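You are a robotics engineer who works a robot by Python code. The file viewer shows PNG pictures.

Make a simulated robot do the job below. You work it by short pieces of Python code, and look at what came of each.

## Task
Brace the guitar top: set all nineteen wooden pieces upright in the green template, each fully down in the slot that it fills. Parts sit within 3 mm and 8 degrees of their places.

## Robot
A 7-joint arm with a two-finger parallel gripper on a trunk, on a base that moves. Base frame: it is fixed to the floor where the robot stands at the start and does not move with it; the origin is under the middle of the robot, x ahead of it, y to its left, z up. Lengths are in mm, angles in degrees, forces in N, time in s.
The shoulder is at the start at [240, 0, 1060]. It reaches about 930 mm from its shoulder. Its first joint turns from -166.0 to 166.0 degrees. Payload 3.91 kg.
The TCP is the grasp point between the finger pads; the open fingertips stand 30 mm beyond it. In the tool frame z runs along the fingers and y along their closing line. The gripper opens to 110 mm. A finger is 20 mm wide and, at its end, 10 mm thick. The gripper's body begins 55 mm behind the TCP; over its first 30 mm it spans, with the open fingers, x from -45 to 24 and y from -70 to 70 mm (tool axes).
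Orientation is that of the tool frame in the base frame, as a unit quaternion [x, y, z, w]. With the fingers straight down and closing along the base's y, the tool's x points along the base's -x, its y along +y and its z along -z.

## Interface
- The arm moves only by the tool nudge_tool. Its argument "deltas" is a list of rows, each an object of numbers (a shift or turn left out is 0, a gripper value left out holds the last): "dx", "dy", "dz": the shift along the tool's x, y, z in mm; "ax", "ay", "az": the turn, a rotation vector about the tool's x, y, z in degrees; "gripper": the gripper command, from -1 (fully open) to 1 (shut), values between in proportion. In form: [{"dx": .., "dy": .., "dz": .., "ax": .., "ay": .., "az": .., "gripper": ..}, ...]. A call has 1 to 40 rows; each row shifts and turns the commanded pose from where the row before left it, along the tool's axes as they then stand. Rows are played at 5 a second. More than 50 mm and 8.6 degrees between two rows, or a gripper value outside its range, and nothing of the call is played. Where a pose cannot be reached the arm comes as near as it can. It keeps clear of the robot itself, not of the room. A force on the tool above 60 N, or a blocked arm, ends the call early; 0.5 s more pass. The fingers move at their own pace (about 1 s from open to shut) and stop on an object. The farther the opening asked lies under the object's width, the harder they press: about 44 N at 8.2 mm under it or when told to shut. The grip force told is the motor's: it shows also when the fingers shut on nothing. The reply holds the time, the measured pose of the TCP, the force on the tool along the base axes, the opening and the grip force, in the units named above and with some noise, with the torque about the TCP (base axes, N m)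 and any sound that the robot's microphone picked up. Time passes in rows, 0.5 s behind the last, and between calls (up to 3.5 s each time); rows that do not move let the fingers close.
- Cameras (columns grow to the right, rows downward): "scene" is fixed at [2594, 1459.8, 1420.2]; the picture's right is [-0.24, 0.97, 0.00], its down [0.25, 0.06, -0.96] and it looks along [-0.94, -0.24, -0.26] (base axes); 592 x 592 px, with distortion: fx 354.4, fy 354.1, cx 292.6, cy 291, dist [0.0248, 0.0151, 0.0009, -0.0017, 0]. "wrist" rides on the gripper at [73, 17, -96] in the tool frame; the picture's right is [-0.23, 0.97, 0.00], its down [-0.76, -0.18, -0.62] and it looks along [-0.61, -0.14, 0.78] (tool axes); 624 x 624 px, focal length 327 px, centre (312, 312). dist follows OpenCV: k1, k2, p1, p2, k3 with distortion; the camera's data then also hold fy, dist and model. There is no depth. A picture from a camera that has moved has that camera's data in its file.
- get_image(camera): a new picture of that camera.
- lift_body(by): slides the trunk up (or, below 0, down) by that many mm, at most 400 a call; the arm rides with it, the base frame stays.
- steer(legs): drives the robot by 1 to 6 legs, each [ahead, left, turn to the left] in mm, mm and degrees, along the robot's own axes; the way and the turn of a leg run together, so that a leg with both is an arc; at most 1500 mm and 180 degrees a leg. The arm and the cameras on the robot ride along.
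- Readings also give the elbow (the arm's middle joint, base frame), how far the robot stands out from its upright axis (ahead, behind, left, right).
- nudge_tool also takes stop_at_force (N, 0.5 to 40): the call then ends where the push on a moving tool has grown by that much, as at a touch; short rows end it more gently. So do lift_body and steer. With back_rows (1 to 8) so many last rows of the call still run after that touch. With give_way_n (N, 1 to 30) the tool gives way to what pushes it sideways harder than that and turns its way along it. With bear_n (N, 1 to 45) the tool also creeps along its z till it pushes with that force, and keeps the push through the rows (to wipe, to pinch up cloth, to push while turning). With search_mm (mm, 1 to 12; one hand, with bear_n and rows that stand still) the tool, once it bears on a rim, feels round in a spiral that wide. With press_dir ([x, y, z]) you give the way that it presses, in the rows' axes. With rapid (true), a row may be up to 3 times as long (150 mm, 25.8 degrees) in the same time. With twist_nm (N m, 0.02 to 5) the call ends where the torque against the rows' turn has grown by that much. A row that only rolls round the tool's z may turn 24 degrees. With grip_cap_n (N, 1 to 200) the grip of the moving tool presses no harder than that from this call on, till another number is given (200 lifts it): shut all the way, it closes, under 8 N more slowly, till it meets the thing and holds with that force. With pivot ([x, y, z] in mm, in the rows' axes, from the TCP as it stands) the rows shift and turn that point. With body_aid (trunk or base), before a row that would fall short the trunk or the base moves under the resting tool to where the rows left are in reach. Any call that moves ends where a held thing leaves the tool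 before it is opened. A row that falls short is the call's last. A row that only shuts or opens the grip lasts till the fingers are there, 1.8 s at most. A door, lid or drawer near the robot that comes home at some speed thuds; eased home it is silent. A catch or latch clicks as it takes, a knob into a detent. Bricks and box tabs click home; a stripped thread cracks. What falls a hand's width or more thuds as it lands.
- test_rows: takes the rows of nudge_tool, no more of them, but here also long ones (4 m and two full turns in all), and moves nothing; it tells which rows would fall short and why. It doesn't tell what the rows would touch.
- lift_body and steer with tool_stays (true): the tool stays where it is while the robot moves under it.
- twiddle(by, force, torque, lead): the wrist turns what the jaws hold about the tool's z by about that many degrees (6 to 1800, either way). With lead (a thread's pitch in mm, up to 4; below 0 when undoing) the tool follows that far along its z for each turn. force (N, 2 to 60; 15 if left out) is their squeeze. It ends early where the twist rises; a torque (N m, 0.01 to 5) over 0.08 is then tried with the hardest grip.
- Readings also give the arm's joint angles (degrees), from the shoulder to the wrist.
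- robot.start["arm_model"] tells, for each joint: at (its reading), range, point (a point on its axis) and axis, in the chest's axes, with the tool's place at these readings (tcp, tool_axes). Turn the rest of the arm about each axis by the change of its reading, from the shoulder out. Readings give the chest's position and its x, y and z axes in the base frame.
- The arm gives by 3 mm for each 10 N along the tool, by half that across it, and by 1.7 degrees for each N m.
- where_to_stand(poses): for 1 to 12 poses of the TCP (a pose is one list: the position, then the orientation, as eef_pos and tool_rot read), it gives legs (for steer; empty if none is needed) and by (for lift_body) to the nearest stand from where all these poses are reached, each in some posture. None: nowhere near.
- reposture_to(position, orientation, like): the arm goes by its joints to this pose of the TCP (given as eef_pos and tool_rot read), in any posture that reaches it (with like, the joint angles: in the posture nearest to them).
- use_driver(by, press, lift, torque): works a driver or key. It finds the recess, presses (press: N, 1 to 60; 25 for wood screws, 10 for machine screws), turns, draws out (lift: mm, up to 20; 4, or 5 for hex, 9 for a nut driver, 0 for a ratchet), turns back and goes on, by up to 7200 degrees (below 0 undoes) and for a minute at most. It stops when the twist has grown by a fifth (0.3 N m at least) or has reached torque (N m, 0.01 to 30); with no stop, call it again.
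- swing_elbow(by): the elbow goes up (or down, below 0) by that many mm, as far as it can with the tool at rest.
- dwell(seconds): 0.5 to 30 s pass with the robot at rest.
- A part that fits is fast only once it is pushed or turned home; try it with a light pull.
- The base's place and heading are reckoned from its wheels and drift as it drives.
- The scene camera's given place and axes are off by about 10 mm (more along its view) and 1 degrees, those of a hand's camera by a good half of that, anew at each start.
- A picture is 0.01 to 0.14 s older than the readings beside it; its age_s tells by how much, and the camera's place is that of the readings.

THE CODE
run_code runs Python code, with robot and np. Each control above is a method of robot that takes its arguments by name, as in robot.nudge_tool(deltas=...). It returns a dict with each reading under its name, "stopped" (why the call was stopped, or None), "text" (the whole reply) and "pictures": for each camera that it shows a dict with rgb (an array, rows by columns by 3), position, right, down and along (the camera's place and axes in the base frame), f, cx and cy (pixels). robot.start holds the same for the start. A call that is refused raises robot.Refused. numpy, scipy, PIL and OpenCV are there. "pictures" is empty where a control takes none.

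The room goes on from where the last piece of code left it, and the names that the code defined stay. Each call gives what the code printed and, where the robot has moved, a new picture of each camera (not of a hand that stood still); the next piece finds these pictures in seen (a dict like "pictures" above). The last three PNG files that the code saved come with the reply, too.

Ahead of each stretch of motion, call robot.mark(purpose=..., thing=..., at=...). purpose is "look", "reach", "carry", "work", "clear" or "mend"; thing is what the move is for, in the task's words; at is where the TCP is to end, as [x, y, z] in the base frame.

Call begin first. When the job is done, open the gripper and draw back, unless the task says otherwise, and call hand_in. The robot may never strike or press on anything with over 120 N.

Request:
begin()

```text
The code runs in /workdir/runs/start0.
t: 0.0
eef_pos: [522.5, -189.6, 1112.9]
tool_rot: [0.0, 1.0, 0.0, 0.0]
contact_force: [-1.1, -0.3, 0.1]
torque: [-0.03, -0.01, -0.02]
opening: 110.3
grasp_force: 0.1
joint angles: [-33.4, 111.6, 58.6, 118.8, 54.9, 104.3, 83.8]
elbow: [530.2, 155.0, 1208.8]
trunk travel left (down, up): [-575.0, 107.0]
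robot x, y, heading: [0.1, 3.8, 0.1]
stands out: [607.0, 340.0, 340.0, 340.0]
chest position: [140.2, 0.1, 1060.8]
chest axes: [[1.0, 0.0, 0.0], [0.0, 1.0, 0.0], [0.0, 0.0, 1.0]]
at 0 s; pictures: scene, wrist
```

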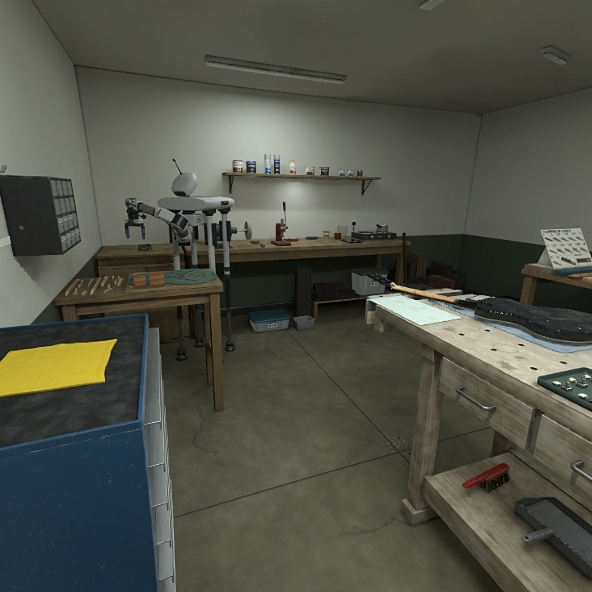

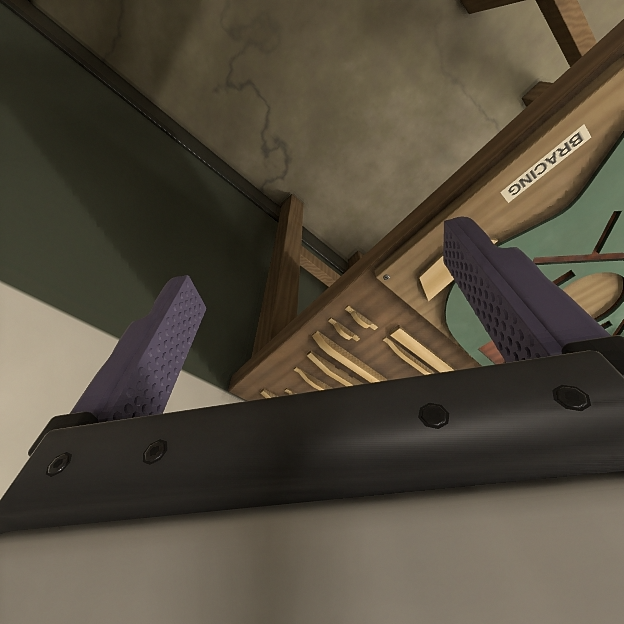

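```python
import json, os
from PIL import Image
s=robot.start
for k,v in s.items():
    if k!='pictures': print(k, v)
for c,p in s['pictures'].items():
    print(c,{k:v for k,v in p.items() if k!='rgb'})
im=Image.fromarray(s['pictures']['scene']['rgb'])
im.crop((40,150,260,370)).resize((1320,1320),Image.LANCZOS).save('a.png')
Image.fromarray(s['pictures']['wrist']['rgb']).resize((1248,1248),Image.LANCZOS).save('b.png')
print(os.listdir('.'))
```

```text
stopped None
text t: 0.0
eef_pos: [522.5, -189.6, 1112.9]
tool_rot: [0.0, 1.0, 0.0, 0.0]
contact_force: [-1.1, -0.3, 0.1]
torque: [-0.03, -0.01, -0.02]
opening: 110.3
grasp_force: 0.1
joint angles: [-33.4, 111.6, 58.6, 118.8, 54.9, 104.3, 83.8]
elbow: [530.2, 155.0, 1208.8]
trunk travel left (down, up): [-575.0, 107.0]
robot x, y, heading: [0.1, 3.8, 0.1]
stands out: [607.0, 340.0, 340.0, 340.0]
chest position: [140.2, 0.1, 1060.8]
chest axes: [[1.0, 0.0, 0.0], [0.0, 1.0, 0.0], [0.0, 0.0, 1.0]]
t 0.0
eef_pos [522.5, -189.6, 1112.9]
tool_rot [0.0, 1.0, 0.0, 0.0]
contact_force [-1.1, -0.3, 0.1]
torque [-0.03, -0.01, -0.02]
opening 110.3
grasp_force 0.1
joint angles [-33.4, 111.6, 58.6, 118.8, 54.9, 104.3, 83.8]
elbow [530.2, 155.0, 1208.8]
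trunk travel left (down, up) [-575.0, 107.0]
robot x, y, heading [0.1, 3.8, 0.1]
stands out [607.0, 340.0, 340.0, 340.0]
chest position [140.2, 0.1, 1060.8]
chest axes [[1.0, 0.0, 0.0], [0.0, 1.0, 0.0], [0.0, 0.0, 1.0]]
arm_model {'at': [-33.35, 111.63, 58.58, 118.84, 54.95, 104.28, 83.82], 'range': [[-164.0, 164.0], [-66.0, 124.0], [-147.0, 147.0], [2.0, 147.0], [-164.0, 164.0], [-115.0, 115.0], [-172.0, 172.0]], 'point': [[100.0, 0.0, 100.0], [100.0, 0.0, 0.0], [183.9, 55.2, 39.8], [390.4, 155.1, 149.8], [407.7, 46.0, 197.8], [382.2, -189.8, 258.2], [382.2, -189.9, 188.2]], 'axis': [[0.0, 0.0, -1.0], [0.5498, -0.8353, 0.0], [0.7765, 0.5111, 0.3685], [0.5493, -0.2626, -0.7933], [-0.1042, -0.9635, 0.2468], [0.9942, -0.1075, 0.0001], [0.0, -0.0001, -1.0]], 'slides': [False, False, False, False, False, False, False], 'tcp': [382.2, -189.9, 53.2], 'tool_axes': [[-1.0, -0.0002, 0.0], [-0.0002, 1.0, -0.0001], [0.0, -0.0001, -1.0]]}
scene {'position': array([2594. , 1459.8, 1420.2]), 'right': array([-0.2447,  0.9696,  0.    ]), 'down': array([ 0.2548,  0.0643, -0.9649]), 'along': array([-0.9355, -0.2361, -0.2628]), 'f': 354.4, 'cx': 292.6, 'cy': 291.0, 'fy': 354.1, 'dist': array([ 0.0248,  0.0151,  0.0009, -0.0017,  0.    ]), 'model': 'radial', 'age_s': 0.093}
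wrist {'position': array([ 449.3, -174.2, 1207.7]), 'right': array([0.2271, 0.9739, 0.0012]), 'down': array([ 0.7611, -0.1783,  0.6236]), 'along': array([ 0.6075, -0.1407, -0.7817]), 'f': 327.1, 'cx': 312.0, 'cy': 312.0, 'age_s': 0.074}
['now.json', '.link', '.new', 'a.png', '.mark', '.shown', 'printed.txt', 'pics', 'b.png']
at 0 s; pictures: a.png, b.png
```

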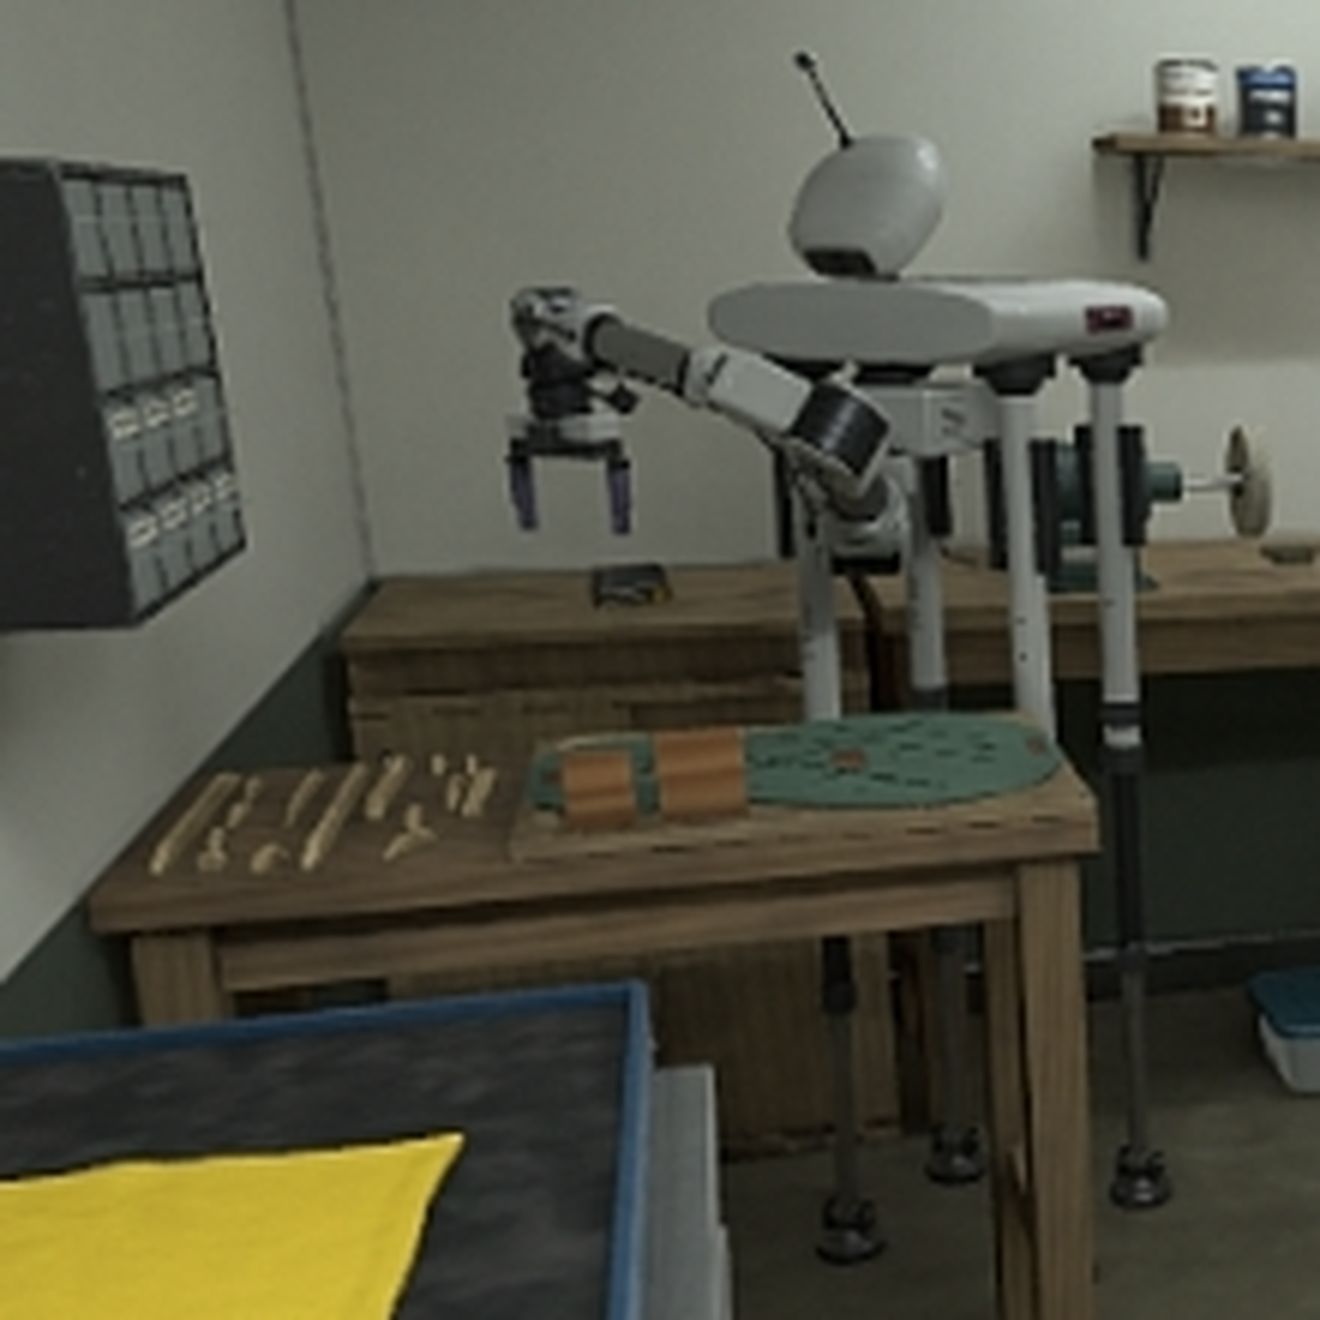

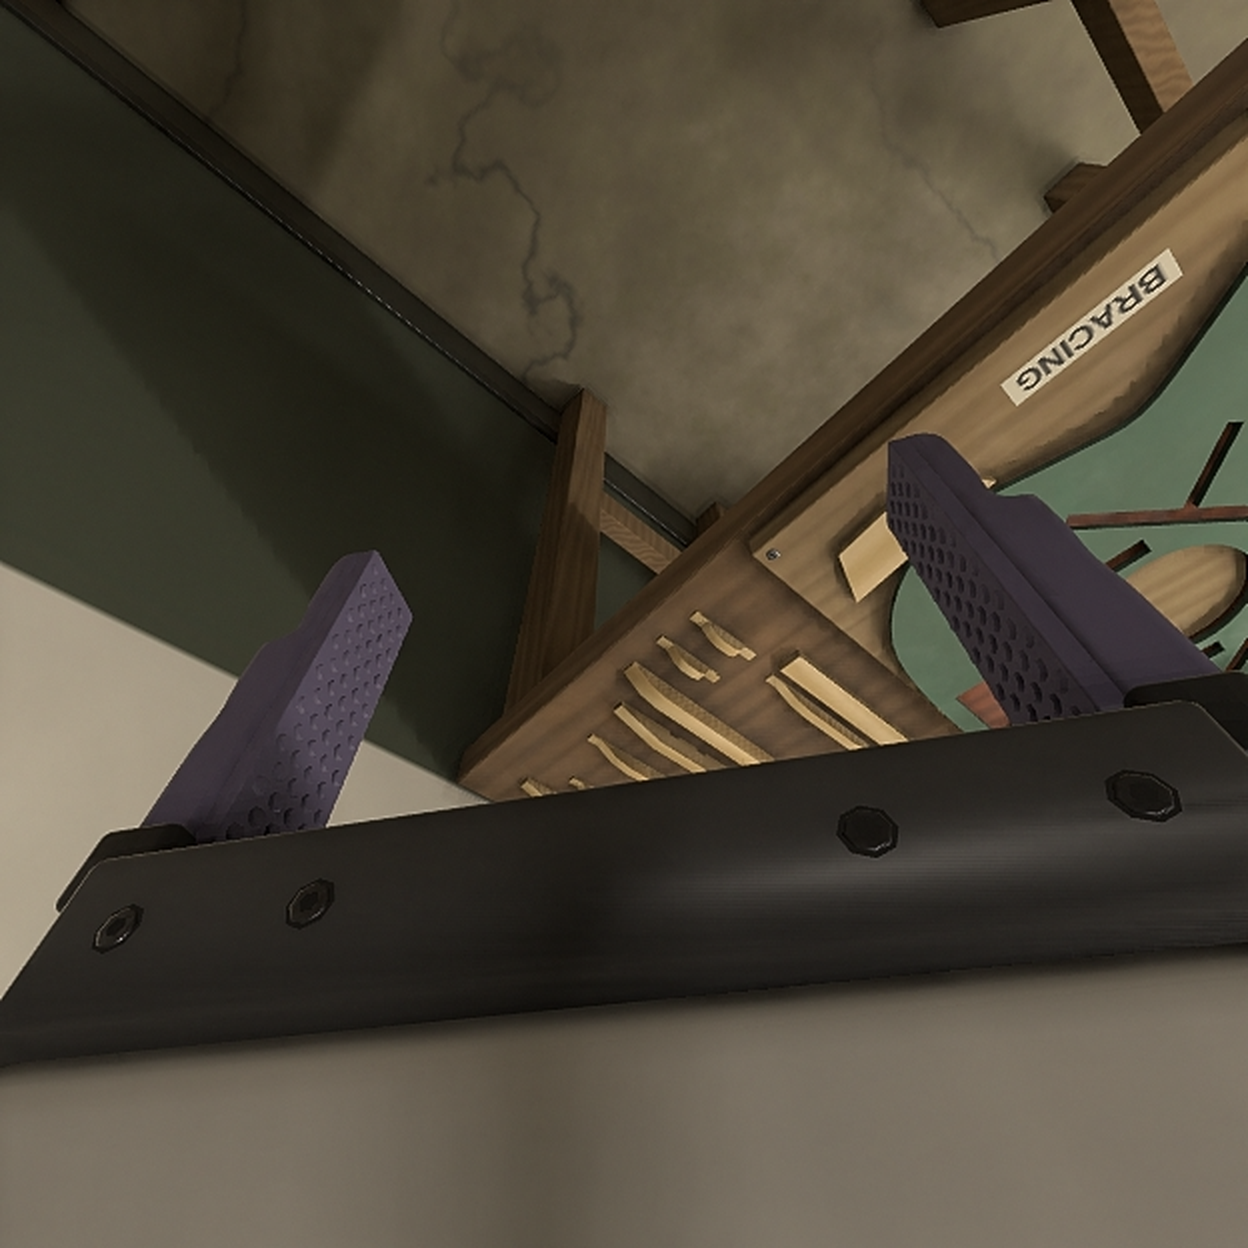

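```python
import cv2
from scipy.spatial.transform import Rotation as Rot
def ray(p,uv):
    u,v=uv
    if 'dist' in p:
        K=np.array([[p['f'],0,p['cx']],[0,p['fy'],p['cy']],[0,0,1]])
        x,y=cv2.undistortPoints(np.array([[[u,v]]],float),K,np.array(p['dist']))[0,0]
    else:
        x,y=(u-p['cx'])/p['f'],(v-p['cy'])/p['f']
    d=np.array(p['right'])*x+np.array(p['down'])*y+np.array(p['along'])
    return np.array(p['position'],float),d/np.linalg.norm(d)
def tri(obs):
    A=np.zeros((3,3));b=np.zeros(3);R=[]
    for p,uv in obs:
        o,d=ray(p,uv);M=np.eye(3)-np.outer(d,d);A+=M;b+=M@o;R.append((o,M))
    X=np.linalg.solve(A,b)
    return X,[round(float(np.linalg.norm(M@(X-o))),2) for o,M in R]
def onz(p,uv,z):
    o,d=ray(p,uv);return o+d*(z-o[2])/d[2]
S0=s['pictures']['scene'];W0=s['pictures']['wrist']
sc=lambda x,y:(40+x/6-0.5,150+y/6-0.5)
print(tri([(S0,sc(535,742)),(W0,(375.5,273))]))
print(tri([(S0,sc(195,775)),(W0,(229.5,389))]))
for z in (800,850,880):
    print(z,[onz(S0,sc(*q),z).round() for q in [(92,898),(1097,820),(1040,712),(195,775),(513,835),(535,742)]])
    print([onz(W0,q,z).round() for q in [(229.5,389),(375.5,273),(623,60)]])
print(onz(S0,(219,410),0), onz(W0,(291,194),0))
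```

```text
(array([ 635.70698094, -147.70018274,  918.66829738]), [3.98, 3.98])
(array([ 817.07093923, -394.0063288 ,  899.57327658]), [11.38, 11.38])
800 [array([ 918., -447.,  800.]), array([381., 394., 800.]), array([-178.,   44.,  800.]), array([ 446., -794.,  800.]), array([ 604., -213.,  800.]), array([ 175., -519.,  800.])]
[array([ 917., -449.,  800.]), array([ 716., -141.,  800.]), array([526., 124., 800.])]
850 [array([1053., -293.,  850.]), array([560., 480., 850.]), array([ 45., 159., 850.]), array([ 619., -612.,  850.]), array([764., -78., 850.]), array([ 370., -360.,  850.])]
[array([ 860., -415.,  850.]), array([ 684., -145.,  850.]), array([517.,  88., 850.])]
880 [array([1134., -201.,  880.]), array([667., 532., 880.]), array([179., 227., 880.]), array([ 723., -503.,  880.]), array([860.,   3., 880.]), array([ 487., -264.,  880.])]
[array([ 826., -395.,  880.]), array([ 664., -148.,  880.]), array([511.,  66., 880.])]
[652.64670791 453.49447433   0.        ] [ 831.20555767 -340.83145742    0.        ]
at 0 s; pictures: none, as the robot has not moved
```

```python
def proj(p,X):
    X=np.asarray(X,float)
    d=X-np.array(p['position'])
    z=d@np.array(p['along']);x=d@np.array(p['right'])/z;y=d@np.array(p['down'])/z
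    if 'dist' in p:
        k1,k2,p1,p2,k3=p['dist'];r2=x*x+y*y;k=1+k1*r2+k2*r2*r2
        x,y=x*k+2*p1*x*y+p2*(r2+2*x*x),y*k+p1*(r2+2*y*y)+2*p2*x*y
    u=x*p['f']+p['cx'];v=y*p.get('fy',p['f'])+p['cy']
    return np.stack([np.where(z>0,u,-1e4),np.where(z>0,v,-1e4)],-1)
# average several scene pictures for less grain
ims=[robot.get_image(camera='scene')['pictures']['scene']['rgb'].astype(float) for i in range(6)]
S1=dict(S0);S1['rgb']=np.mean(ims,0).astype(np.uint8)
def ortho0(p,z,x0,x1,y0,y1,sc_=1):
    xs=np.arange(x1,x0,-1/sc_);ys=np.arange(y1,y0,-1/sc_)
    X,Y=np.meshgrid(xs,ys,indexing='ij')
    uv=proj(p,np.stack([X,Y,np.full_like(X,z)],-1)).astype(np.float32)
    return cv2.remap(p['rgb'],uv[...,0],uv[...,1],cv2.INTER_CUBIC)
a=ortho0(S1,905,100,1400,-600,700);b=ortho0(W0,905,100,1400,-600,700)
for im in (a,b):
    for x in range(200,1400,200): cv2.line(im,(0,1400-x),(20,1400-x),(255,0,0),1);cv2.putText(im,str(x),(22,1400-x),0,0.5,(255,255,0))
    for y in range(-400,700,200): cv2.line(im,(700-y,0),(700-y,20),(255,0,0),1);cv2.putText(im,str(y),(700-y,35),0,0.5,(255,255,0))
Image.fromarray(a).save('a.png');Image.fromarray(b).save('b.png')
Image.fromarray(S1['rgb']).crop((45,255,235,315)).resize((1900,600),Image.BICUBIC).save('c.png')
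print([onz(S0,sc(*q),900).round() for q in [(92,898),(1097,820),(1040,712),(195,775),(513,835),(535,742)]])
```

```text
[array([1188., -140.,  900.]), array([738., 566., 900.]), array([269., 273., 900.]), array([ 792., -430.,  900.]), array([925.,  57., 900.]), array([ 565., -200.,  900.])]
at 0 s; pictures: a.png, b.png, c.png
```

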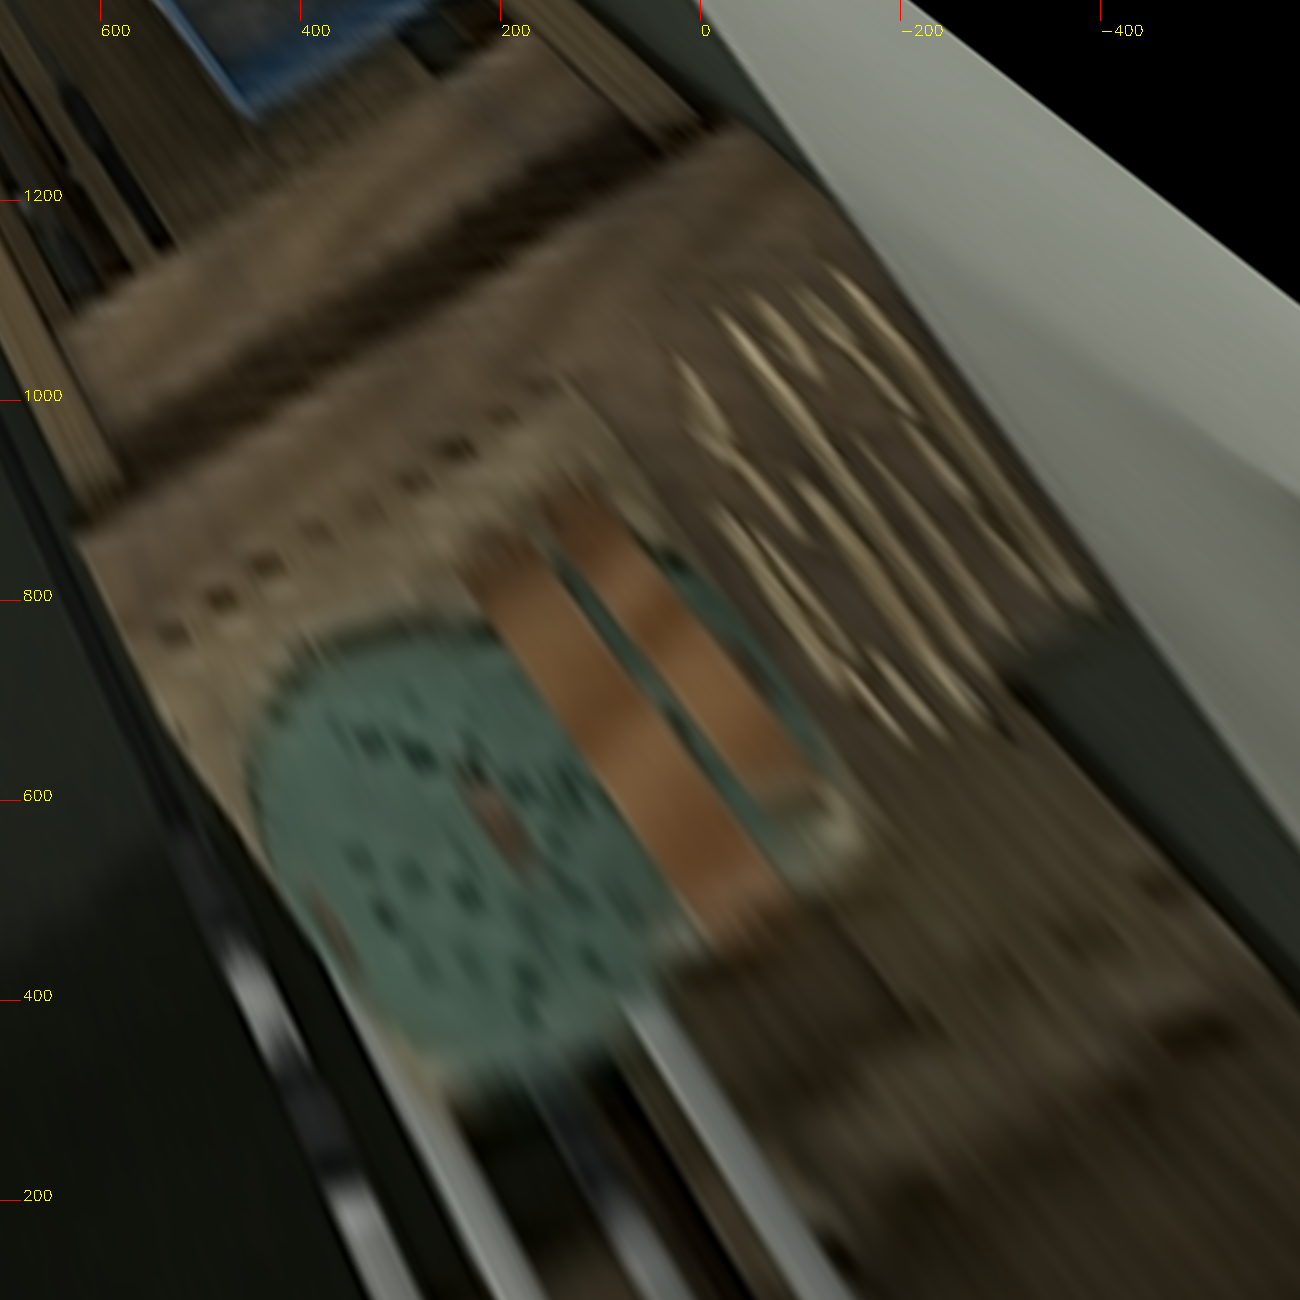

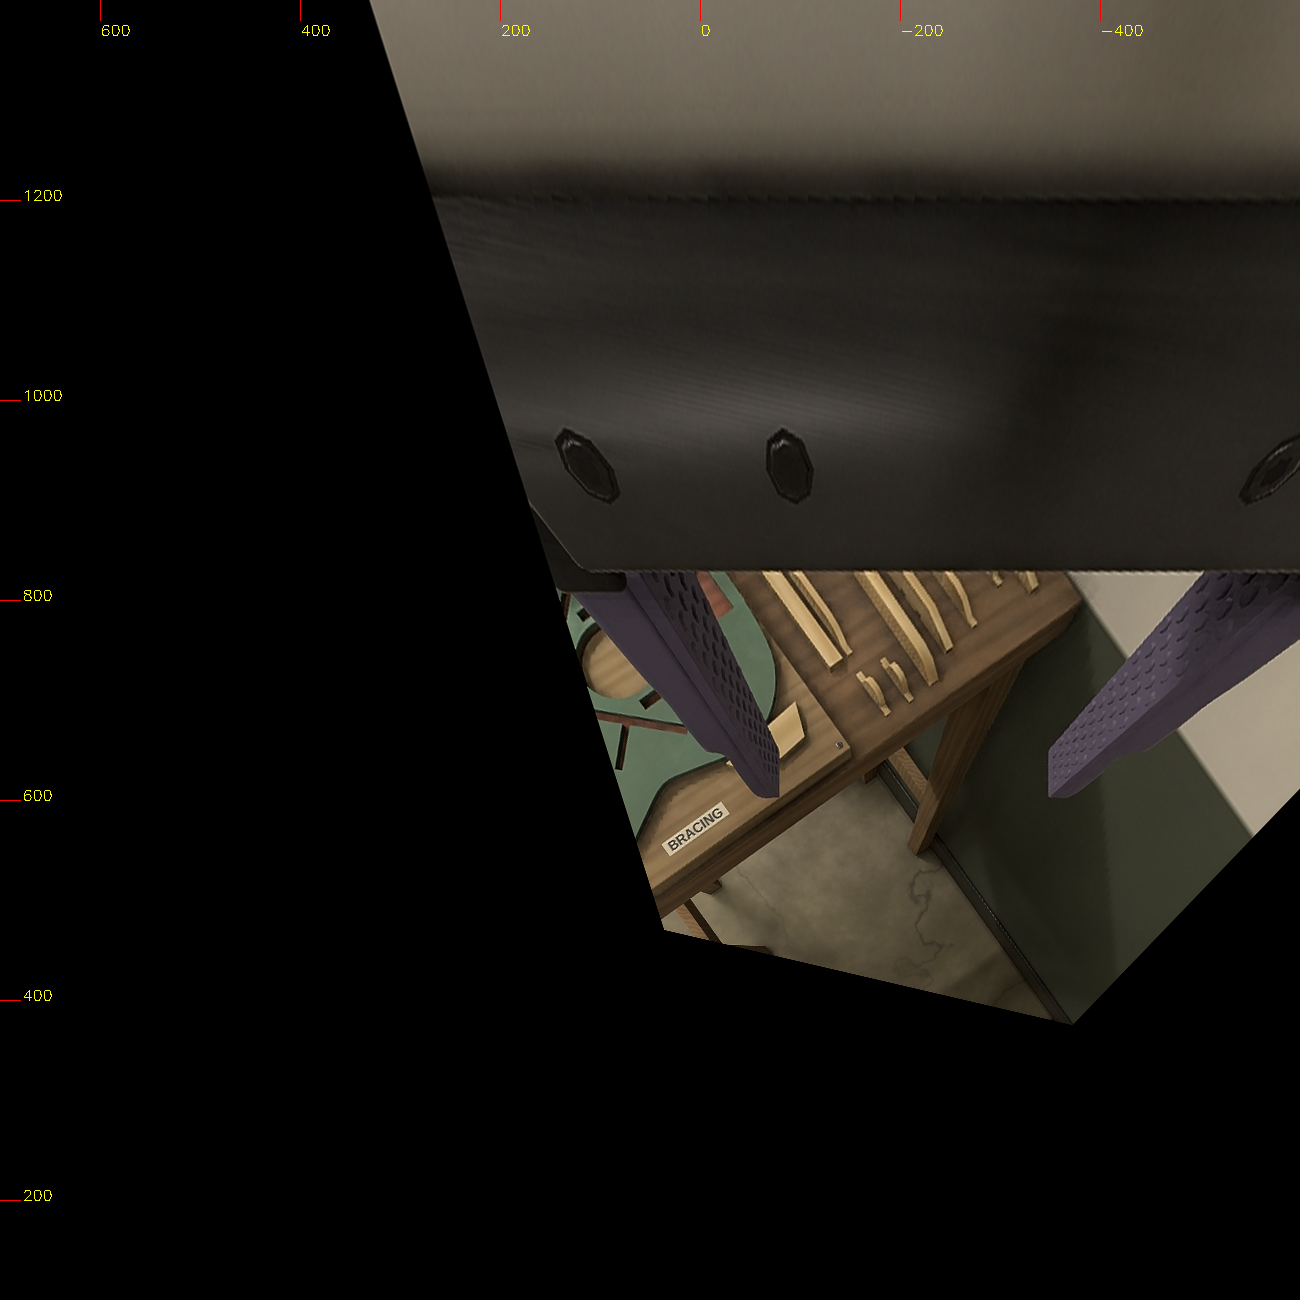

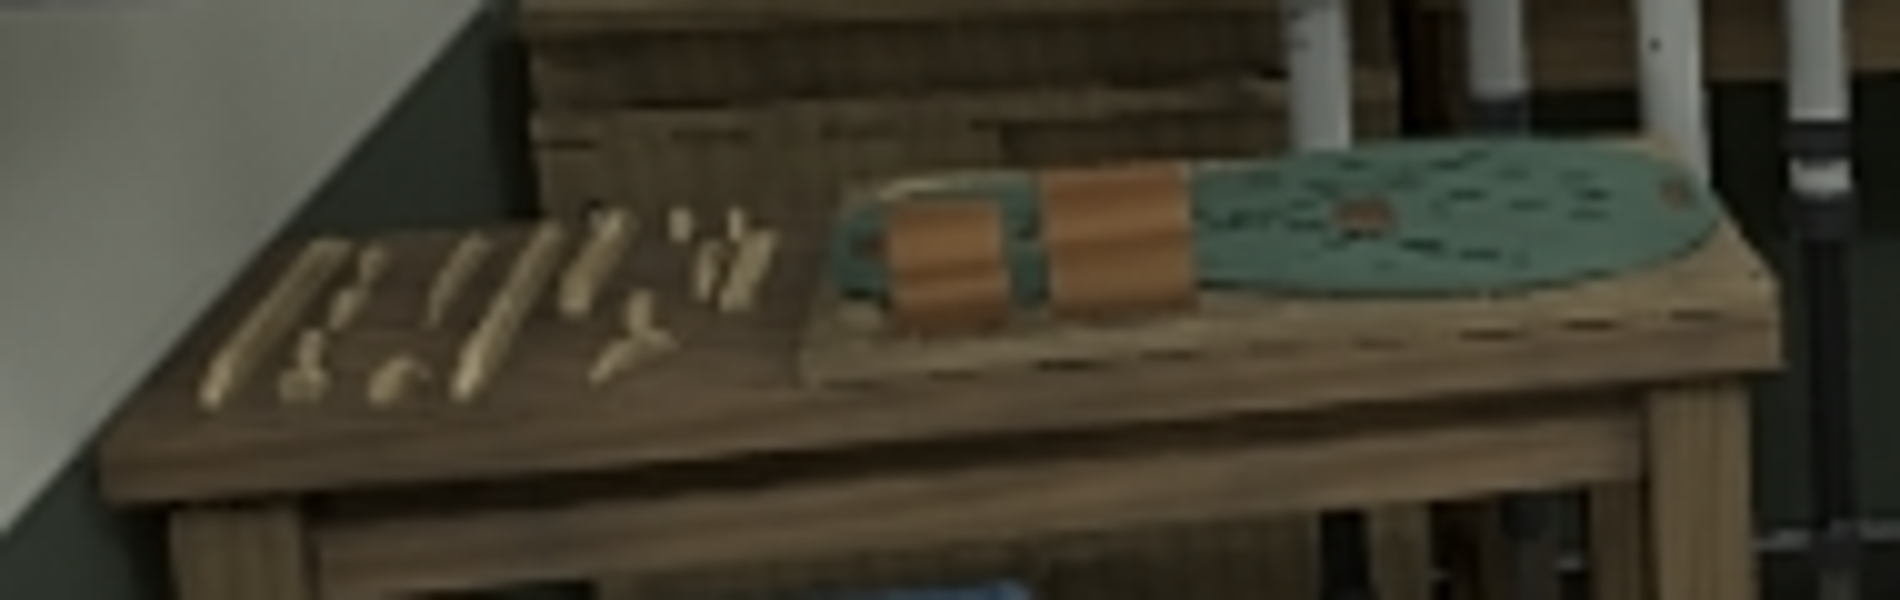

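```python
print('wall base',[onz(W0,q,0).round() for q in [(10,10),(140,110),(270,212)]])
print('table edge',[onz(W0,q,900).round() for q in [(229.5,389),(400,222),(620,22)]])
print('robot feet',[onz(S0,q,0).round() for q in [(181,358),(229,349),(199,345)]])
th=np.radians(34);U=np.array([np.cos(th),np.sin(th),0]);V=np.array([-np.sin(th),np.cos(th),0])
def uv2(X): return round(X@U),round(X@V)
print([uv2(onz(W0,q,0)) for q in [(10,10),(140,110),(270,212)]],[uv2(onz(W0,q,900)) for q in [(229.5,389),(400,222),(620,22)]])
print([uv2(onz(W0,q,905)) for q in [(262,392),(287,390),(297,369),(309,353),(314,334),(330,320),(347,308),(385,340),(398,329)]])
def Rdown(yaw): # yaw 0: start orientation
    return Rot.from_euler('z',yaw,degrees=True)*Rot.from_quat([0,1,0,0])
P=lambda u,v,z:(U*u+V*v+np.array([0,0,z]))
poses=[list(P(u,v,z))+list(Rdown(y).as_quat()) for u,v,z,y in [(860,-730,935,34),(500,-730,935,34),(500,-500,935,34),(700,10,1000,34),(550,-200,945,100),(850,-200,945,-30),(880,-380,1050,34)]]
print(robot.where_to_stand(poses=poses)['text'])
```

```text
wall base [array([ 178., -952.,    0.]), array([ 468., -736.,    0.]), array([ 879., -437.,    0.])]
table edge [array([ 803., -382.,  900.]), array([ 598., -119.,  900.]), array([483.,  41., 900.])]
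robot feet [array([   2., -226.,    0.]), array([-278.,  112.,    0.]), array([-294., -210.,    0.])]
[(-385, -889), (-23, -872), (484, -853)] [(452, -765), (429, -433), (424, -236)]
[(488, -733), (512, -704), (493, -660), (484, -626), (465, -596), (464, -567), (466, -540), (539, -543), (536, -520)]
legs: [[225.0, -75.0, 0.0]]
by: -100.0
at 0 s; pictures: scene, wrist
```

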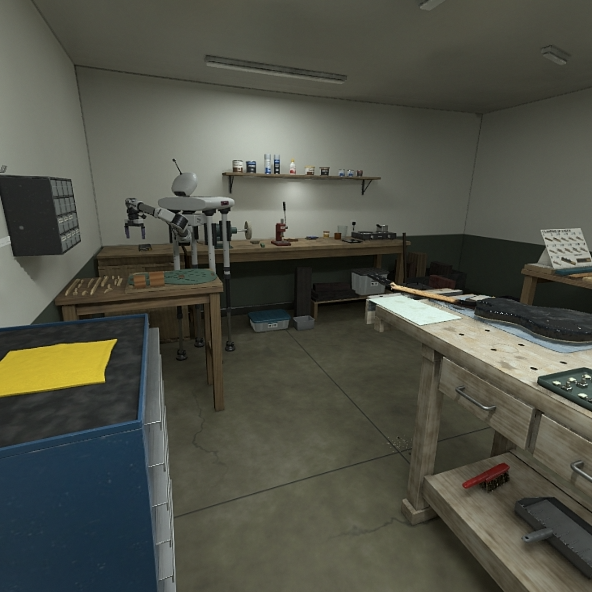

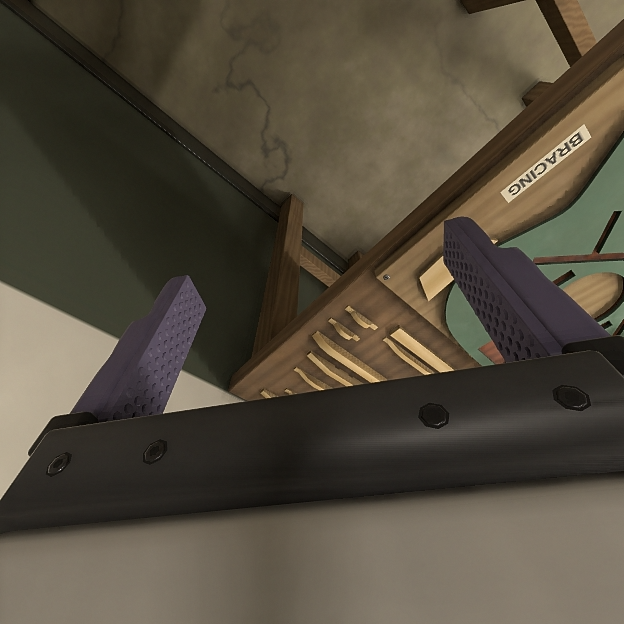

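```python
th=np.radians(36);U=np.array([np.cos(th),np.sin(th),0]);V=np.array([-np.sin(th),np.cos(th),0])
tgt=P(30,-370,0)[:2]-np.array([0.1,3.8]);t=np.radians(35.9)
c,s_=np.cos(-t/2),np.sin(-t/2)
leg=np.array([[c,-s_],[s_,c]])@tgt/(np.sin(t/2)/(t/2))
print(leg)
robot.mark(purpose='reach',thing='wooden pieces',at=[float(x) for x in P(552,-560,1113)])
r=robot.steer(legs=[[float(leg[0]),float(leg[1]),35.9]])
print(r['text'])
```

```text
[ 144.24875917 -351.80651863]
t: 3.5
eef_pos: [776.9, -138.7, 1112.7]
tool_rot: [-0.306, 0.952, -0.001, 0.0]
contact_force: [-0.9, -0.1, -0.2]
torque: [-0.01, -0.01, -0.02]
opening: 110.3
grasp_force: 0.1
joint angles: [-33.4, 111.6, 58.6, 118.8, 54.9, 104.3, 83.8]
elbow: [583.0, 148.4, 1209.7]
trunk travel left (down, up): [-575.0, 107.0]
robot x, y, heading: [241.5, -286.1, 35.7]
stands out: [607.0, 340.0, 340.0, 340.0]
chest position: [354.6, -205.8, 1059.5]
chest axes: [[0.8132, 0.582, 0.0], [-0.582, 0.8132, 0.0001], [0.0001, -0.0001, 1.0]]
at 3 s; pictures: scene, wrist
```

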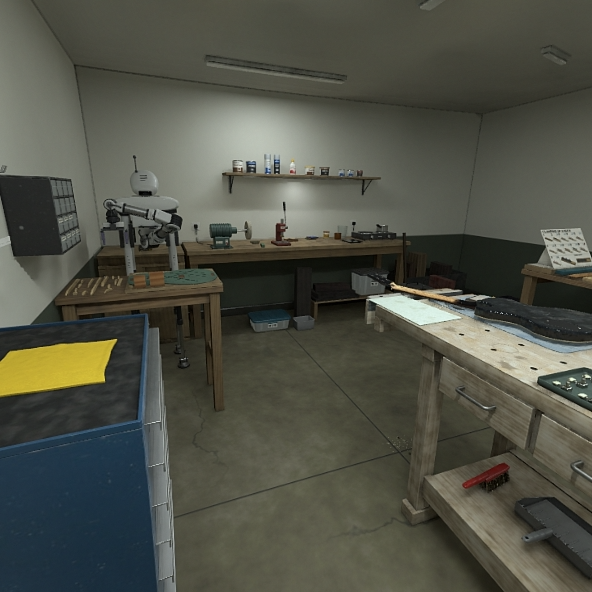

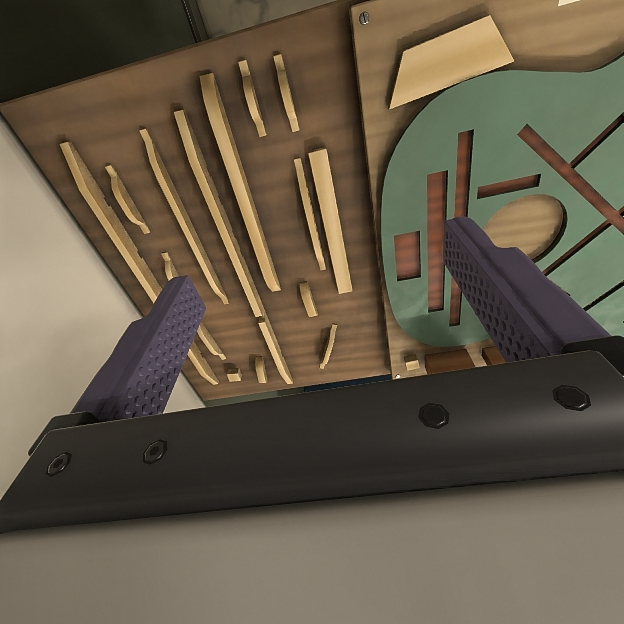

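```python
g=[robot.get_image(camera='wrist') for i in range(6)]
print(g[0].keys()); print(g[0]['text'])
for q in g:
    p=q['pictures']['wrist'];print(p['position'],p['right'],p['along'],p['f'],q.get('eef_pos'),q.get('tool_rot'),q.get('t'))
a=np.array([q['pictures']['wrist']['rgb'] for q in g]).astype(float)
print('noise',a.std(0).mean())
W1=dict(g[0]['pictures']['wrist']);W1['rgb']=a.mean(0).round().astype(np.uint8)
def ortho(p,z,u0,u1,v0,v1,k=2,grid=50):
    us=u1-(np.arange(int((u1-u0)*k))+.0)/k;vs=v1-(np.arange(int((v1-v0)*k))+.0)/k
    A,B=np.meshgrid(us,vs,indexing='ij')
    X=A[...,None]*U+B[...,None]*V+np.array([0,0,z])
    uv=proj(p,X).astype(np.float32)
    im=cv2.remap(p['rgb'],uv[...,0],uv[...,1],cv2.INTER_CUBIC)
    if grid:
        for u in range(int(np.ceil(u0/grid)*grid),int(u1),grid):
            y=int((u1-u)*k);cv2.line(im,(0,y),(12,y),(255,255,0),1);cv2.putText(im,str(u),(14,y+4),0,0.45,(255,255,0))
        for v in range(int(np.ceil(v0/grid)*grid),int(v1),grid):
            x=int((v1-v)*k);cv2.line(im,(x,0),(x,12),(255,255,0),1);cv2.putText(im,str(v),(x-18,26),0,0.45,(255,255,0))
    return im
Image.fromarray(ortho(W1,905,400,950,-820,-220,2.2)).save('a.png')
Image.fromarray(W1['rgb'][:420]).resize((1872,1260),Image.BICUBIC).save('b.png')
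```

```text
dict_keys(['stopped', 'text', 'taken', 'pictures'])
taken
[ 707.3 -166.7 1208.4] [-3.835e-01  9.235e-01  5.000e-04] [ 0.5756  0.2393 -0.7819] 327.1 None None None
[ 707.3 -166.7 1208.4] [-3.835e-01  9.235e-01  5.000e-04] [ 0.5756  0.2393 -0.7819] 327.1 None None None
[ 707.3 -166.7 1208.4] [-3.835e-01  9.235e-01  5.000e-04] [ 0.5756  0.2393 -0.7819] 327.1 None None None
[ 707.3 -166.7 1208.4] [-3.835e-01  9.235e-01  5.000e-04] [ 0.5756  0.2393 -0.7819] 327.1 None None None
[ 707.3 -166.7 1208.4] [-3.835e-01  9.235e-01  5.000e-04] [ 0.5756  0.2393 -0.7819] 327.1 None None None
[ 707.3 -166.7 1208.4] [-3.835e-01  9.235e-01  5.000e-04] [ 0.5756  0.2393 -0.7819] 327.1 None None None
noise 4.403647890055557
at 3 s; pictures: a.png, b.png
```

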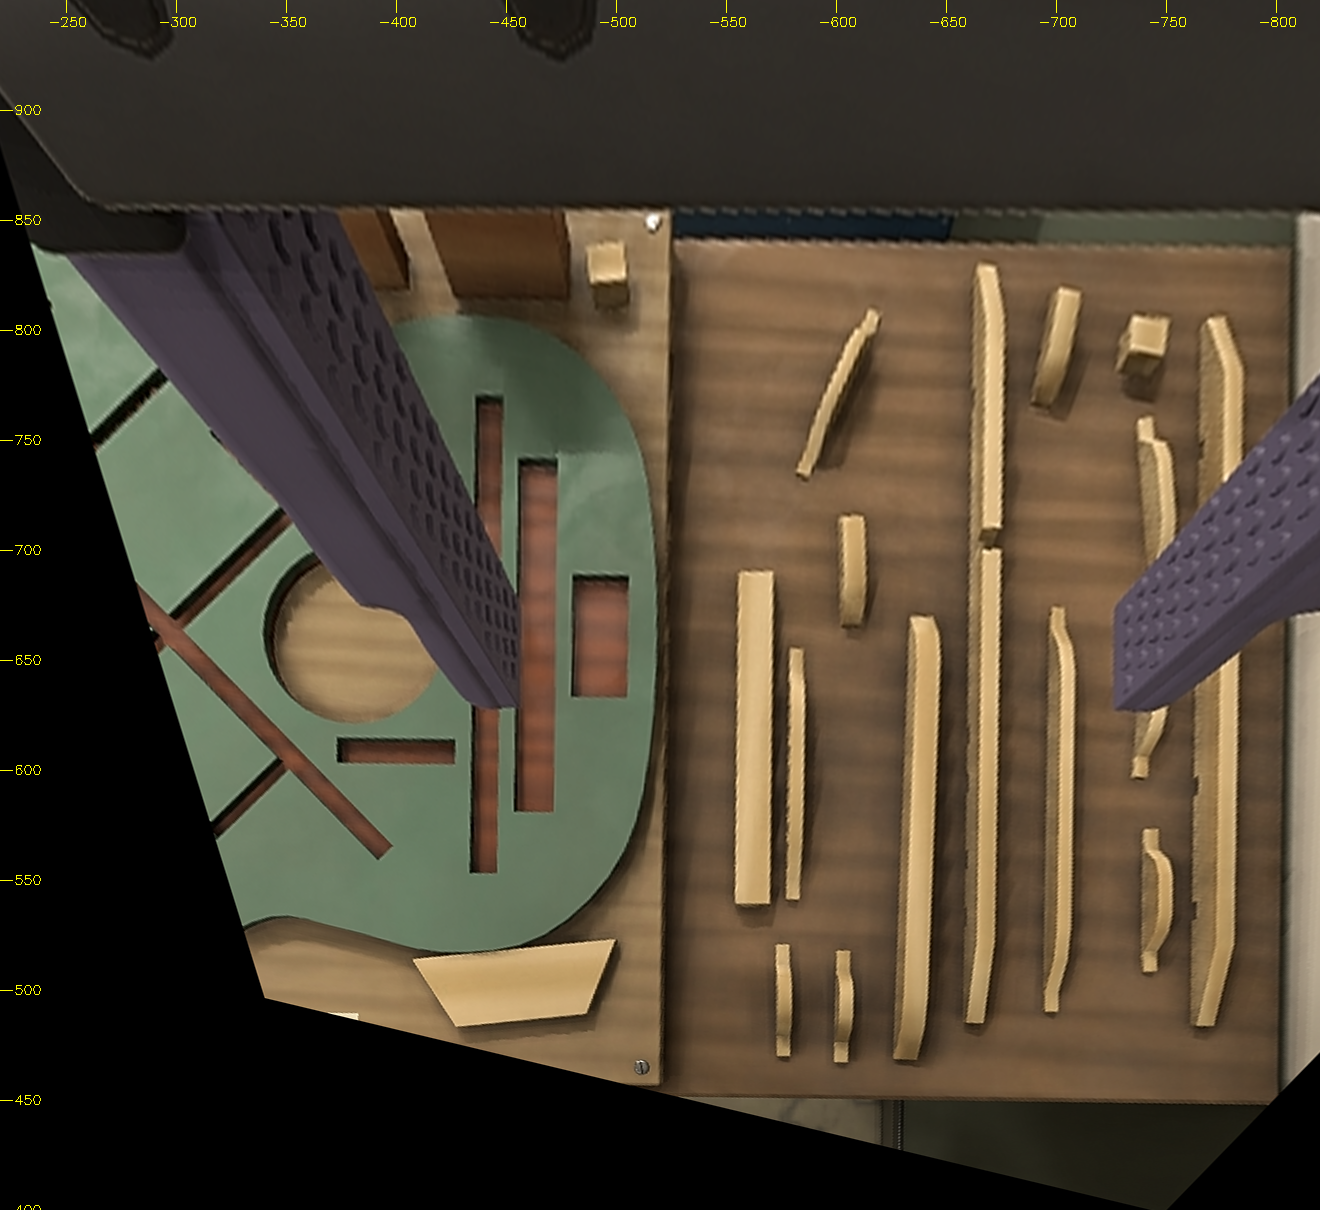

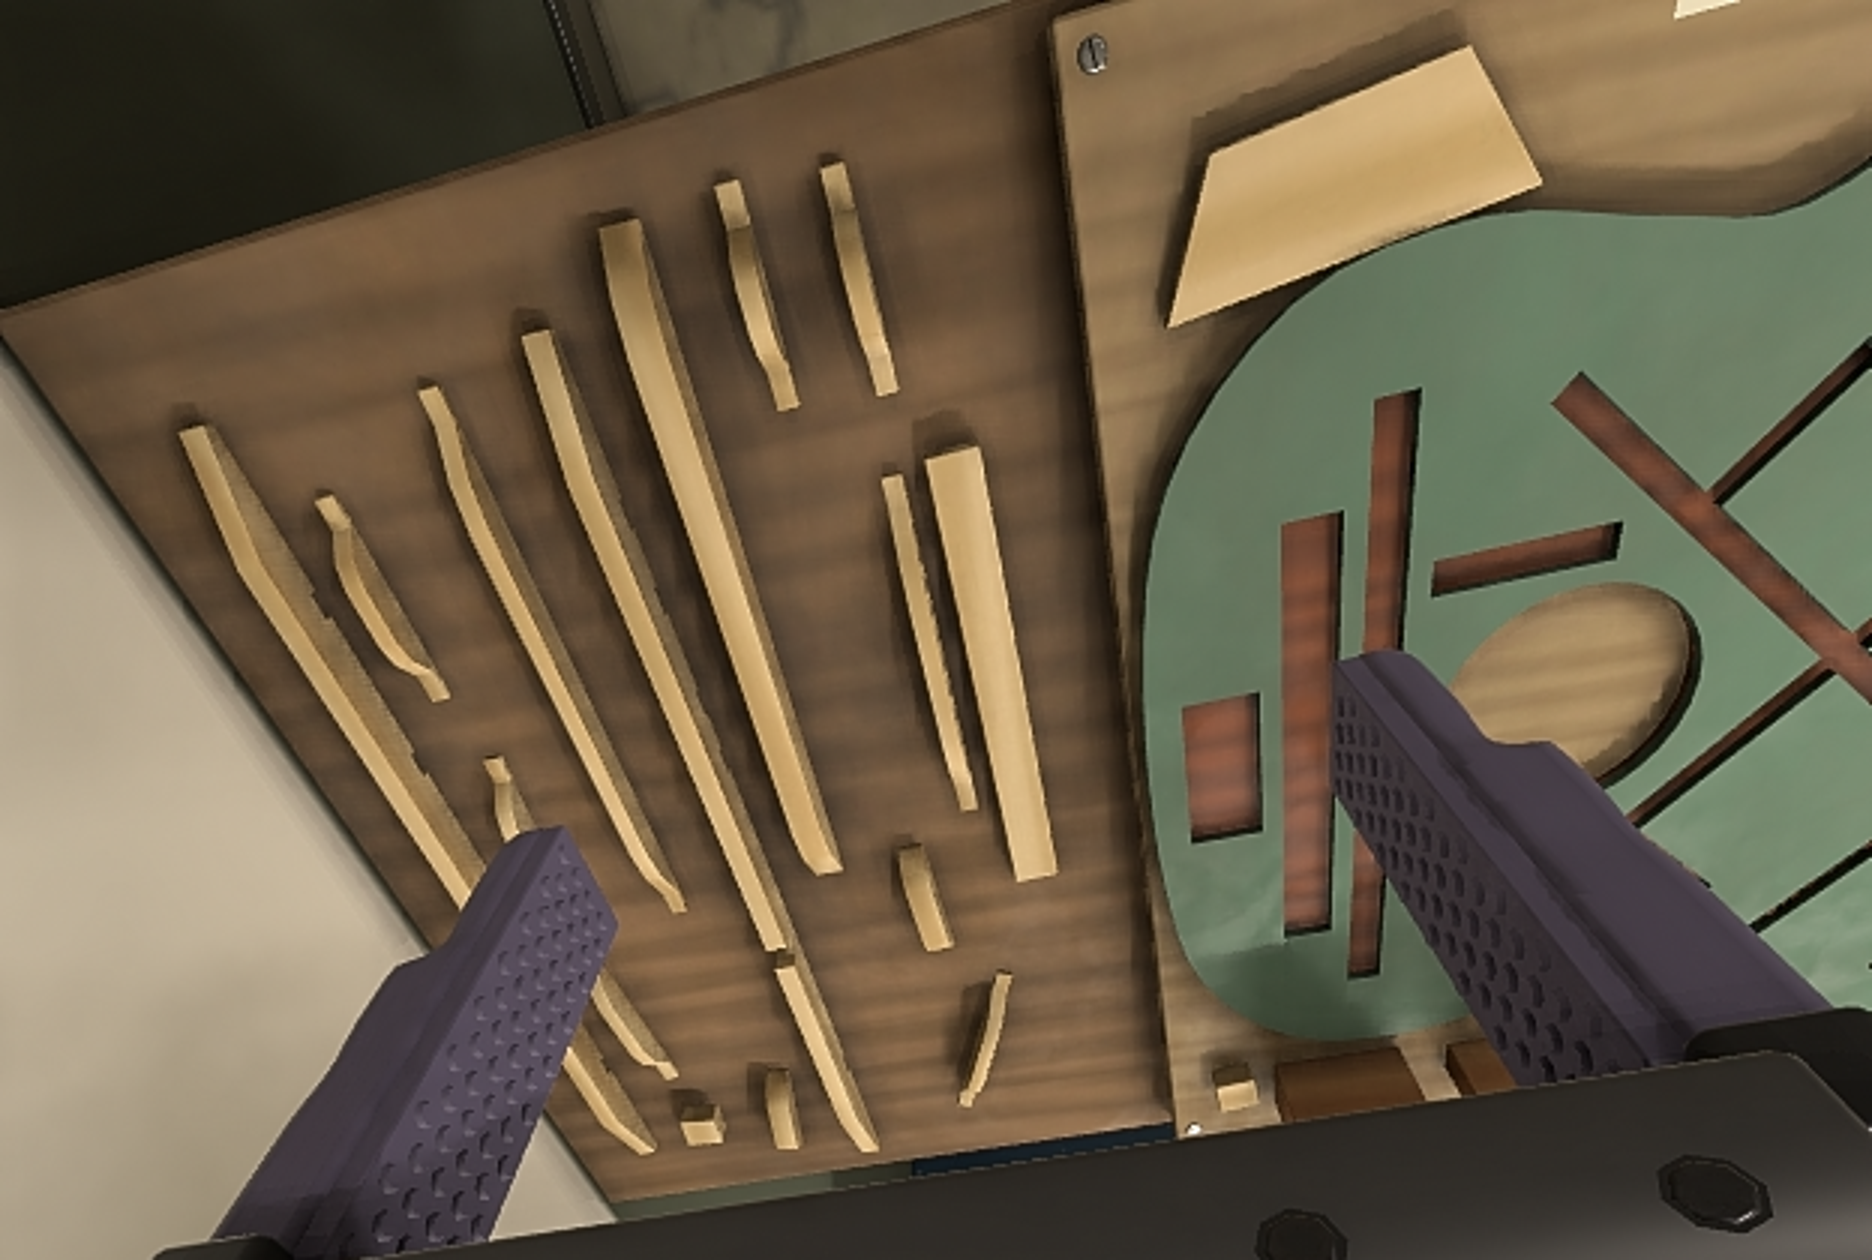

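```python
import pickle
RT=np.stack([U,V,np.array([0,0,1.])],1)  # table axes -> base
def Rt(psi,tilt=0.,roll=0.):  # tool orientation in table axes; tilt about tool y
    return Rot.from_euler('z',psi,degrees=True)*Rot.from_quat([0,1,0,0])*Rot.from_euler('y',tilt,degrees=True)*Rot.from_euler('x',roll,degrees=True)
def meas(r):
    p=RT.T@np.array(r['eef_pos']);R=Rot.from_matrix(RT.T)*Rot.from_quat(r['tool_rot']);return p,R
def angs(R):
    M=R.as_matrix();psi=np.degrees(np.arctan2(-M[0,1],M[1,1]))
    e=(Rt(psi).inv()*R).as_rotvec(degrees=True);return psi,e[1],e[0]
class St: pass
st=St();st.r=r;st.p,st.R=meas(r);st.a=np.array(angs(st.R));st.open=110.
VIEWS=[]
def snap(name,n=6):
    g=[robot.get_image(camera='wrist')['pictures']['wrist'] for i in range(n)]
    w=dict(g[-1]);w['rgb']=np.mean([q['rgb'].astype(float) for q in g],0).round().astype(np.uint8)
    w['name']=name;w['r']={k:v for k,v in st.r.items() if k!='pictures'}
    VIEWS.append(w);pickle.dump(w,open('view_%03d.pkl'%(len(VIEWS)-1),'wb'));return w
def g_of(o): return float(np.clip(1-o/55.,-1,1))
def plan(wps,vmax=42.,amax=7.8,acc=14.,blend=40.,vend=0.):
    # wps: (u,v,z,psi[,tilt[,roll]]); rounded polyline, eased in and out
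    Q=[np.r_[st.p,st.a]]+[np.r_[w,np.zeros(6-len(w))].astype(float) for w in wps]
    k=vmax/amax
    def ln(d): return max(np.linalg.norm(d[:3]),k*np.linalg.norm(d[3:]))
    pts=[Q[0]]
    for i in range(1,len(Q)-1):
        a,b,c=Q[i-1],Q[i],Q[i+1];la,lc=ln(a-b),ln(c-b)
        bl=blend[i-1] if np.ndim(blend) else blend
        A=b+(a-b)*min(bl/max(la,1e-6),.5 if i>1 else .8);C=b+(c-b)*min(bl/max(lc,1e-6),.5 if i<len(Q)-2 else .8)
        for t in np.linspace(0,1,15): pts.append((1-t)**2*A+2*t*(1-t)*b+t*t*C)
    pts.append(Q[-1]);pts=np.array(pts)
    S=np.r_[0,np.cumsum([ln(d) for d in np.diff(pts,axis=0)])];L=S[-1]
    n=1
    while True:
        v=np.array([min(vmax,acc*(i+.7),vend+acc*(n-i-.5)) for i in range(n)])
        if v.sum()>=L: break
        n+=1
    ss=np.cumsum(v)*L/v.sum()
    return np.stack([np.interp(ss,S,pts[:,j]) for j in range(6)],1)
def rows_of(Q,opening=None,g_from=0):
    p,R=st.p.copy(),st.R;rows=[]
    for i,q in enumerate(Q):
        R2=Rt(*q[3:]);d=R.inv().apply(q[:3]-p);a=(R.inv()*R2).as_rotvec(degrees=True)
        row=dict(zip(['dx','dy','dz','ax','ay','az'],[float(x) for x in np.r_[d,a]]))
        if opening is not None and i>=g_from: row['gripper']=g_of(opening)
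        rows.append(row);p,R=q[:3].copy(),R2
    return rows
def B(p): return [round(float(x),1) for x in RT@np.array(p[:3],float)]
def report(r):
    p,R=meas(r);a=np.array(angs(R));a[0]=st.a[0]+(a[0]-st.a[0]+180)%360-180
    print('t',r['t'],'at',p.round(1),a.round(2),'err',(p-st.p).round(1),(a-st.a).round(2),'F',(RT.T@np.array(r['contact_force'])).round(1),'T',(RT.T@np.array(r['torque'])).round(2),'open',r['opening'],r['grasp_force'],'stop',r['stopped'])
    return p,R,a
def run(Q,opening=None,g_from=0,extra=[],**kw):
    rows=rows_of(Q,opening,g_from)+extra
    r=robot.nudge_tool(deltas=rows,**kw);st.r=r
    if len(Q): st.p=Q[-1][:3].copy();st.a=Q[-1][3:].copy();st.R=Rt(*st.a)
    p,R,a=report(r);st.mp,st.ma=p,a
    if r['stopped']: print(r['text'])
    return r
W1['name']='A';W1['r']={k:v for k,v in r.items() if k!='pictures'};VIEWS.append(W1)
print(st.p,st.a)
Q=plan([(640,-250,1130,0,15)])
print(len(Q),robot.test_rows(deltas=rows_of(Q))['text'])
```

```text
[ 546.99948844 -568.86101963 1112.7       ] [-0.36218879  0.03506714  0.10909766]
11 every row is in reach
at 3 s; pictures: scene, wrist
```

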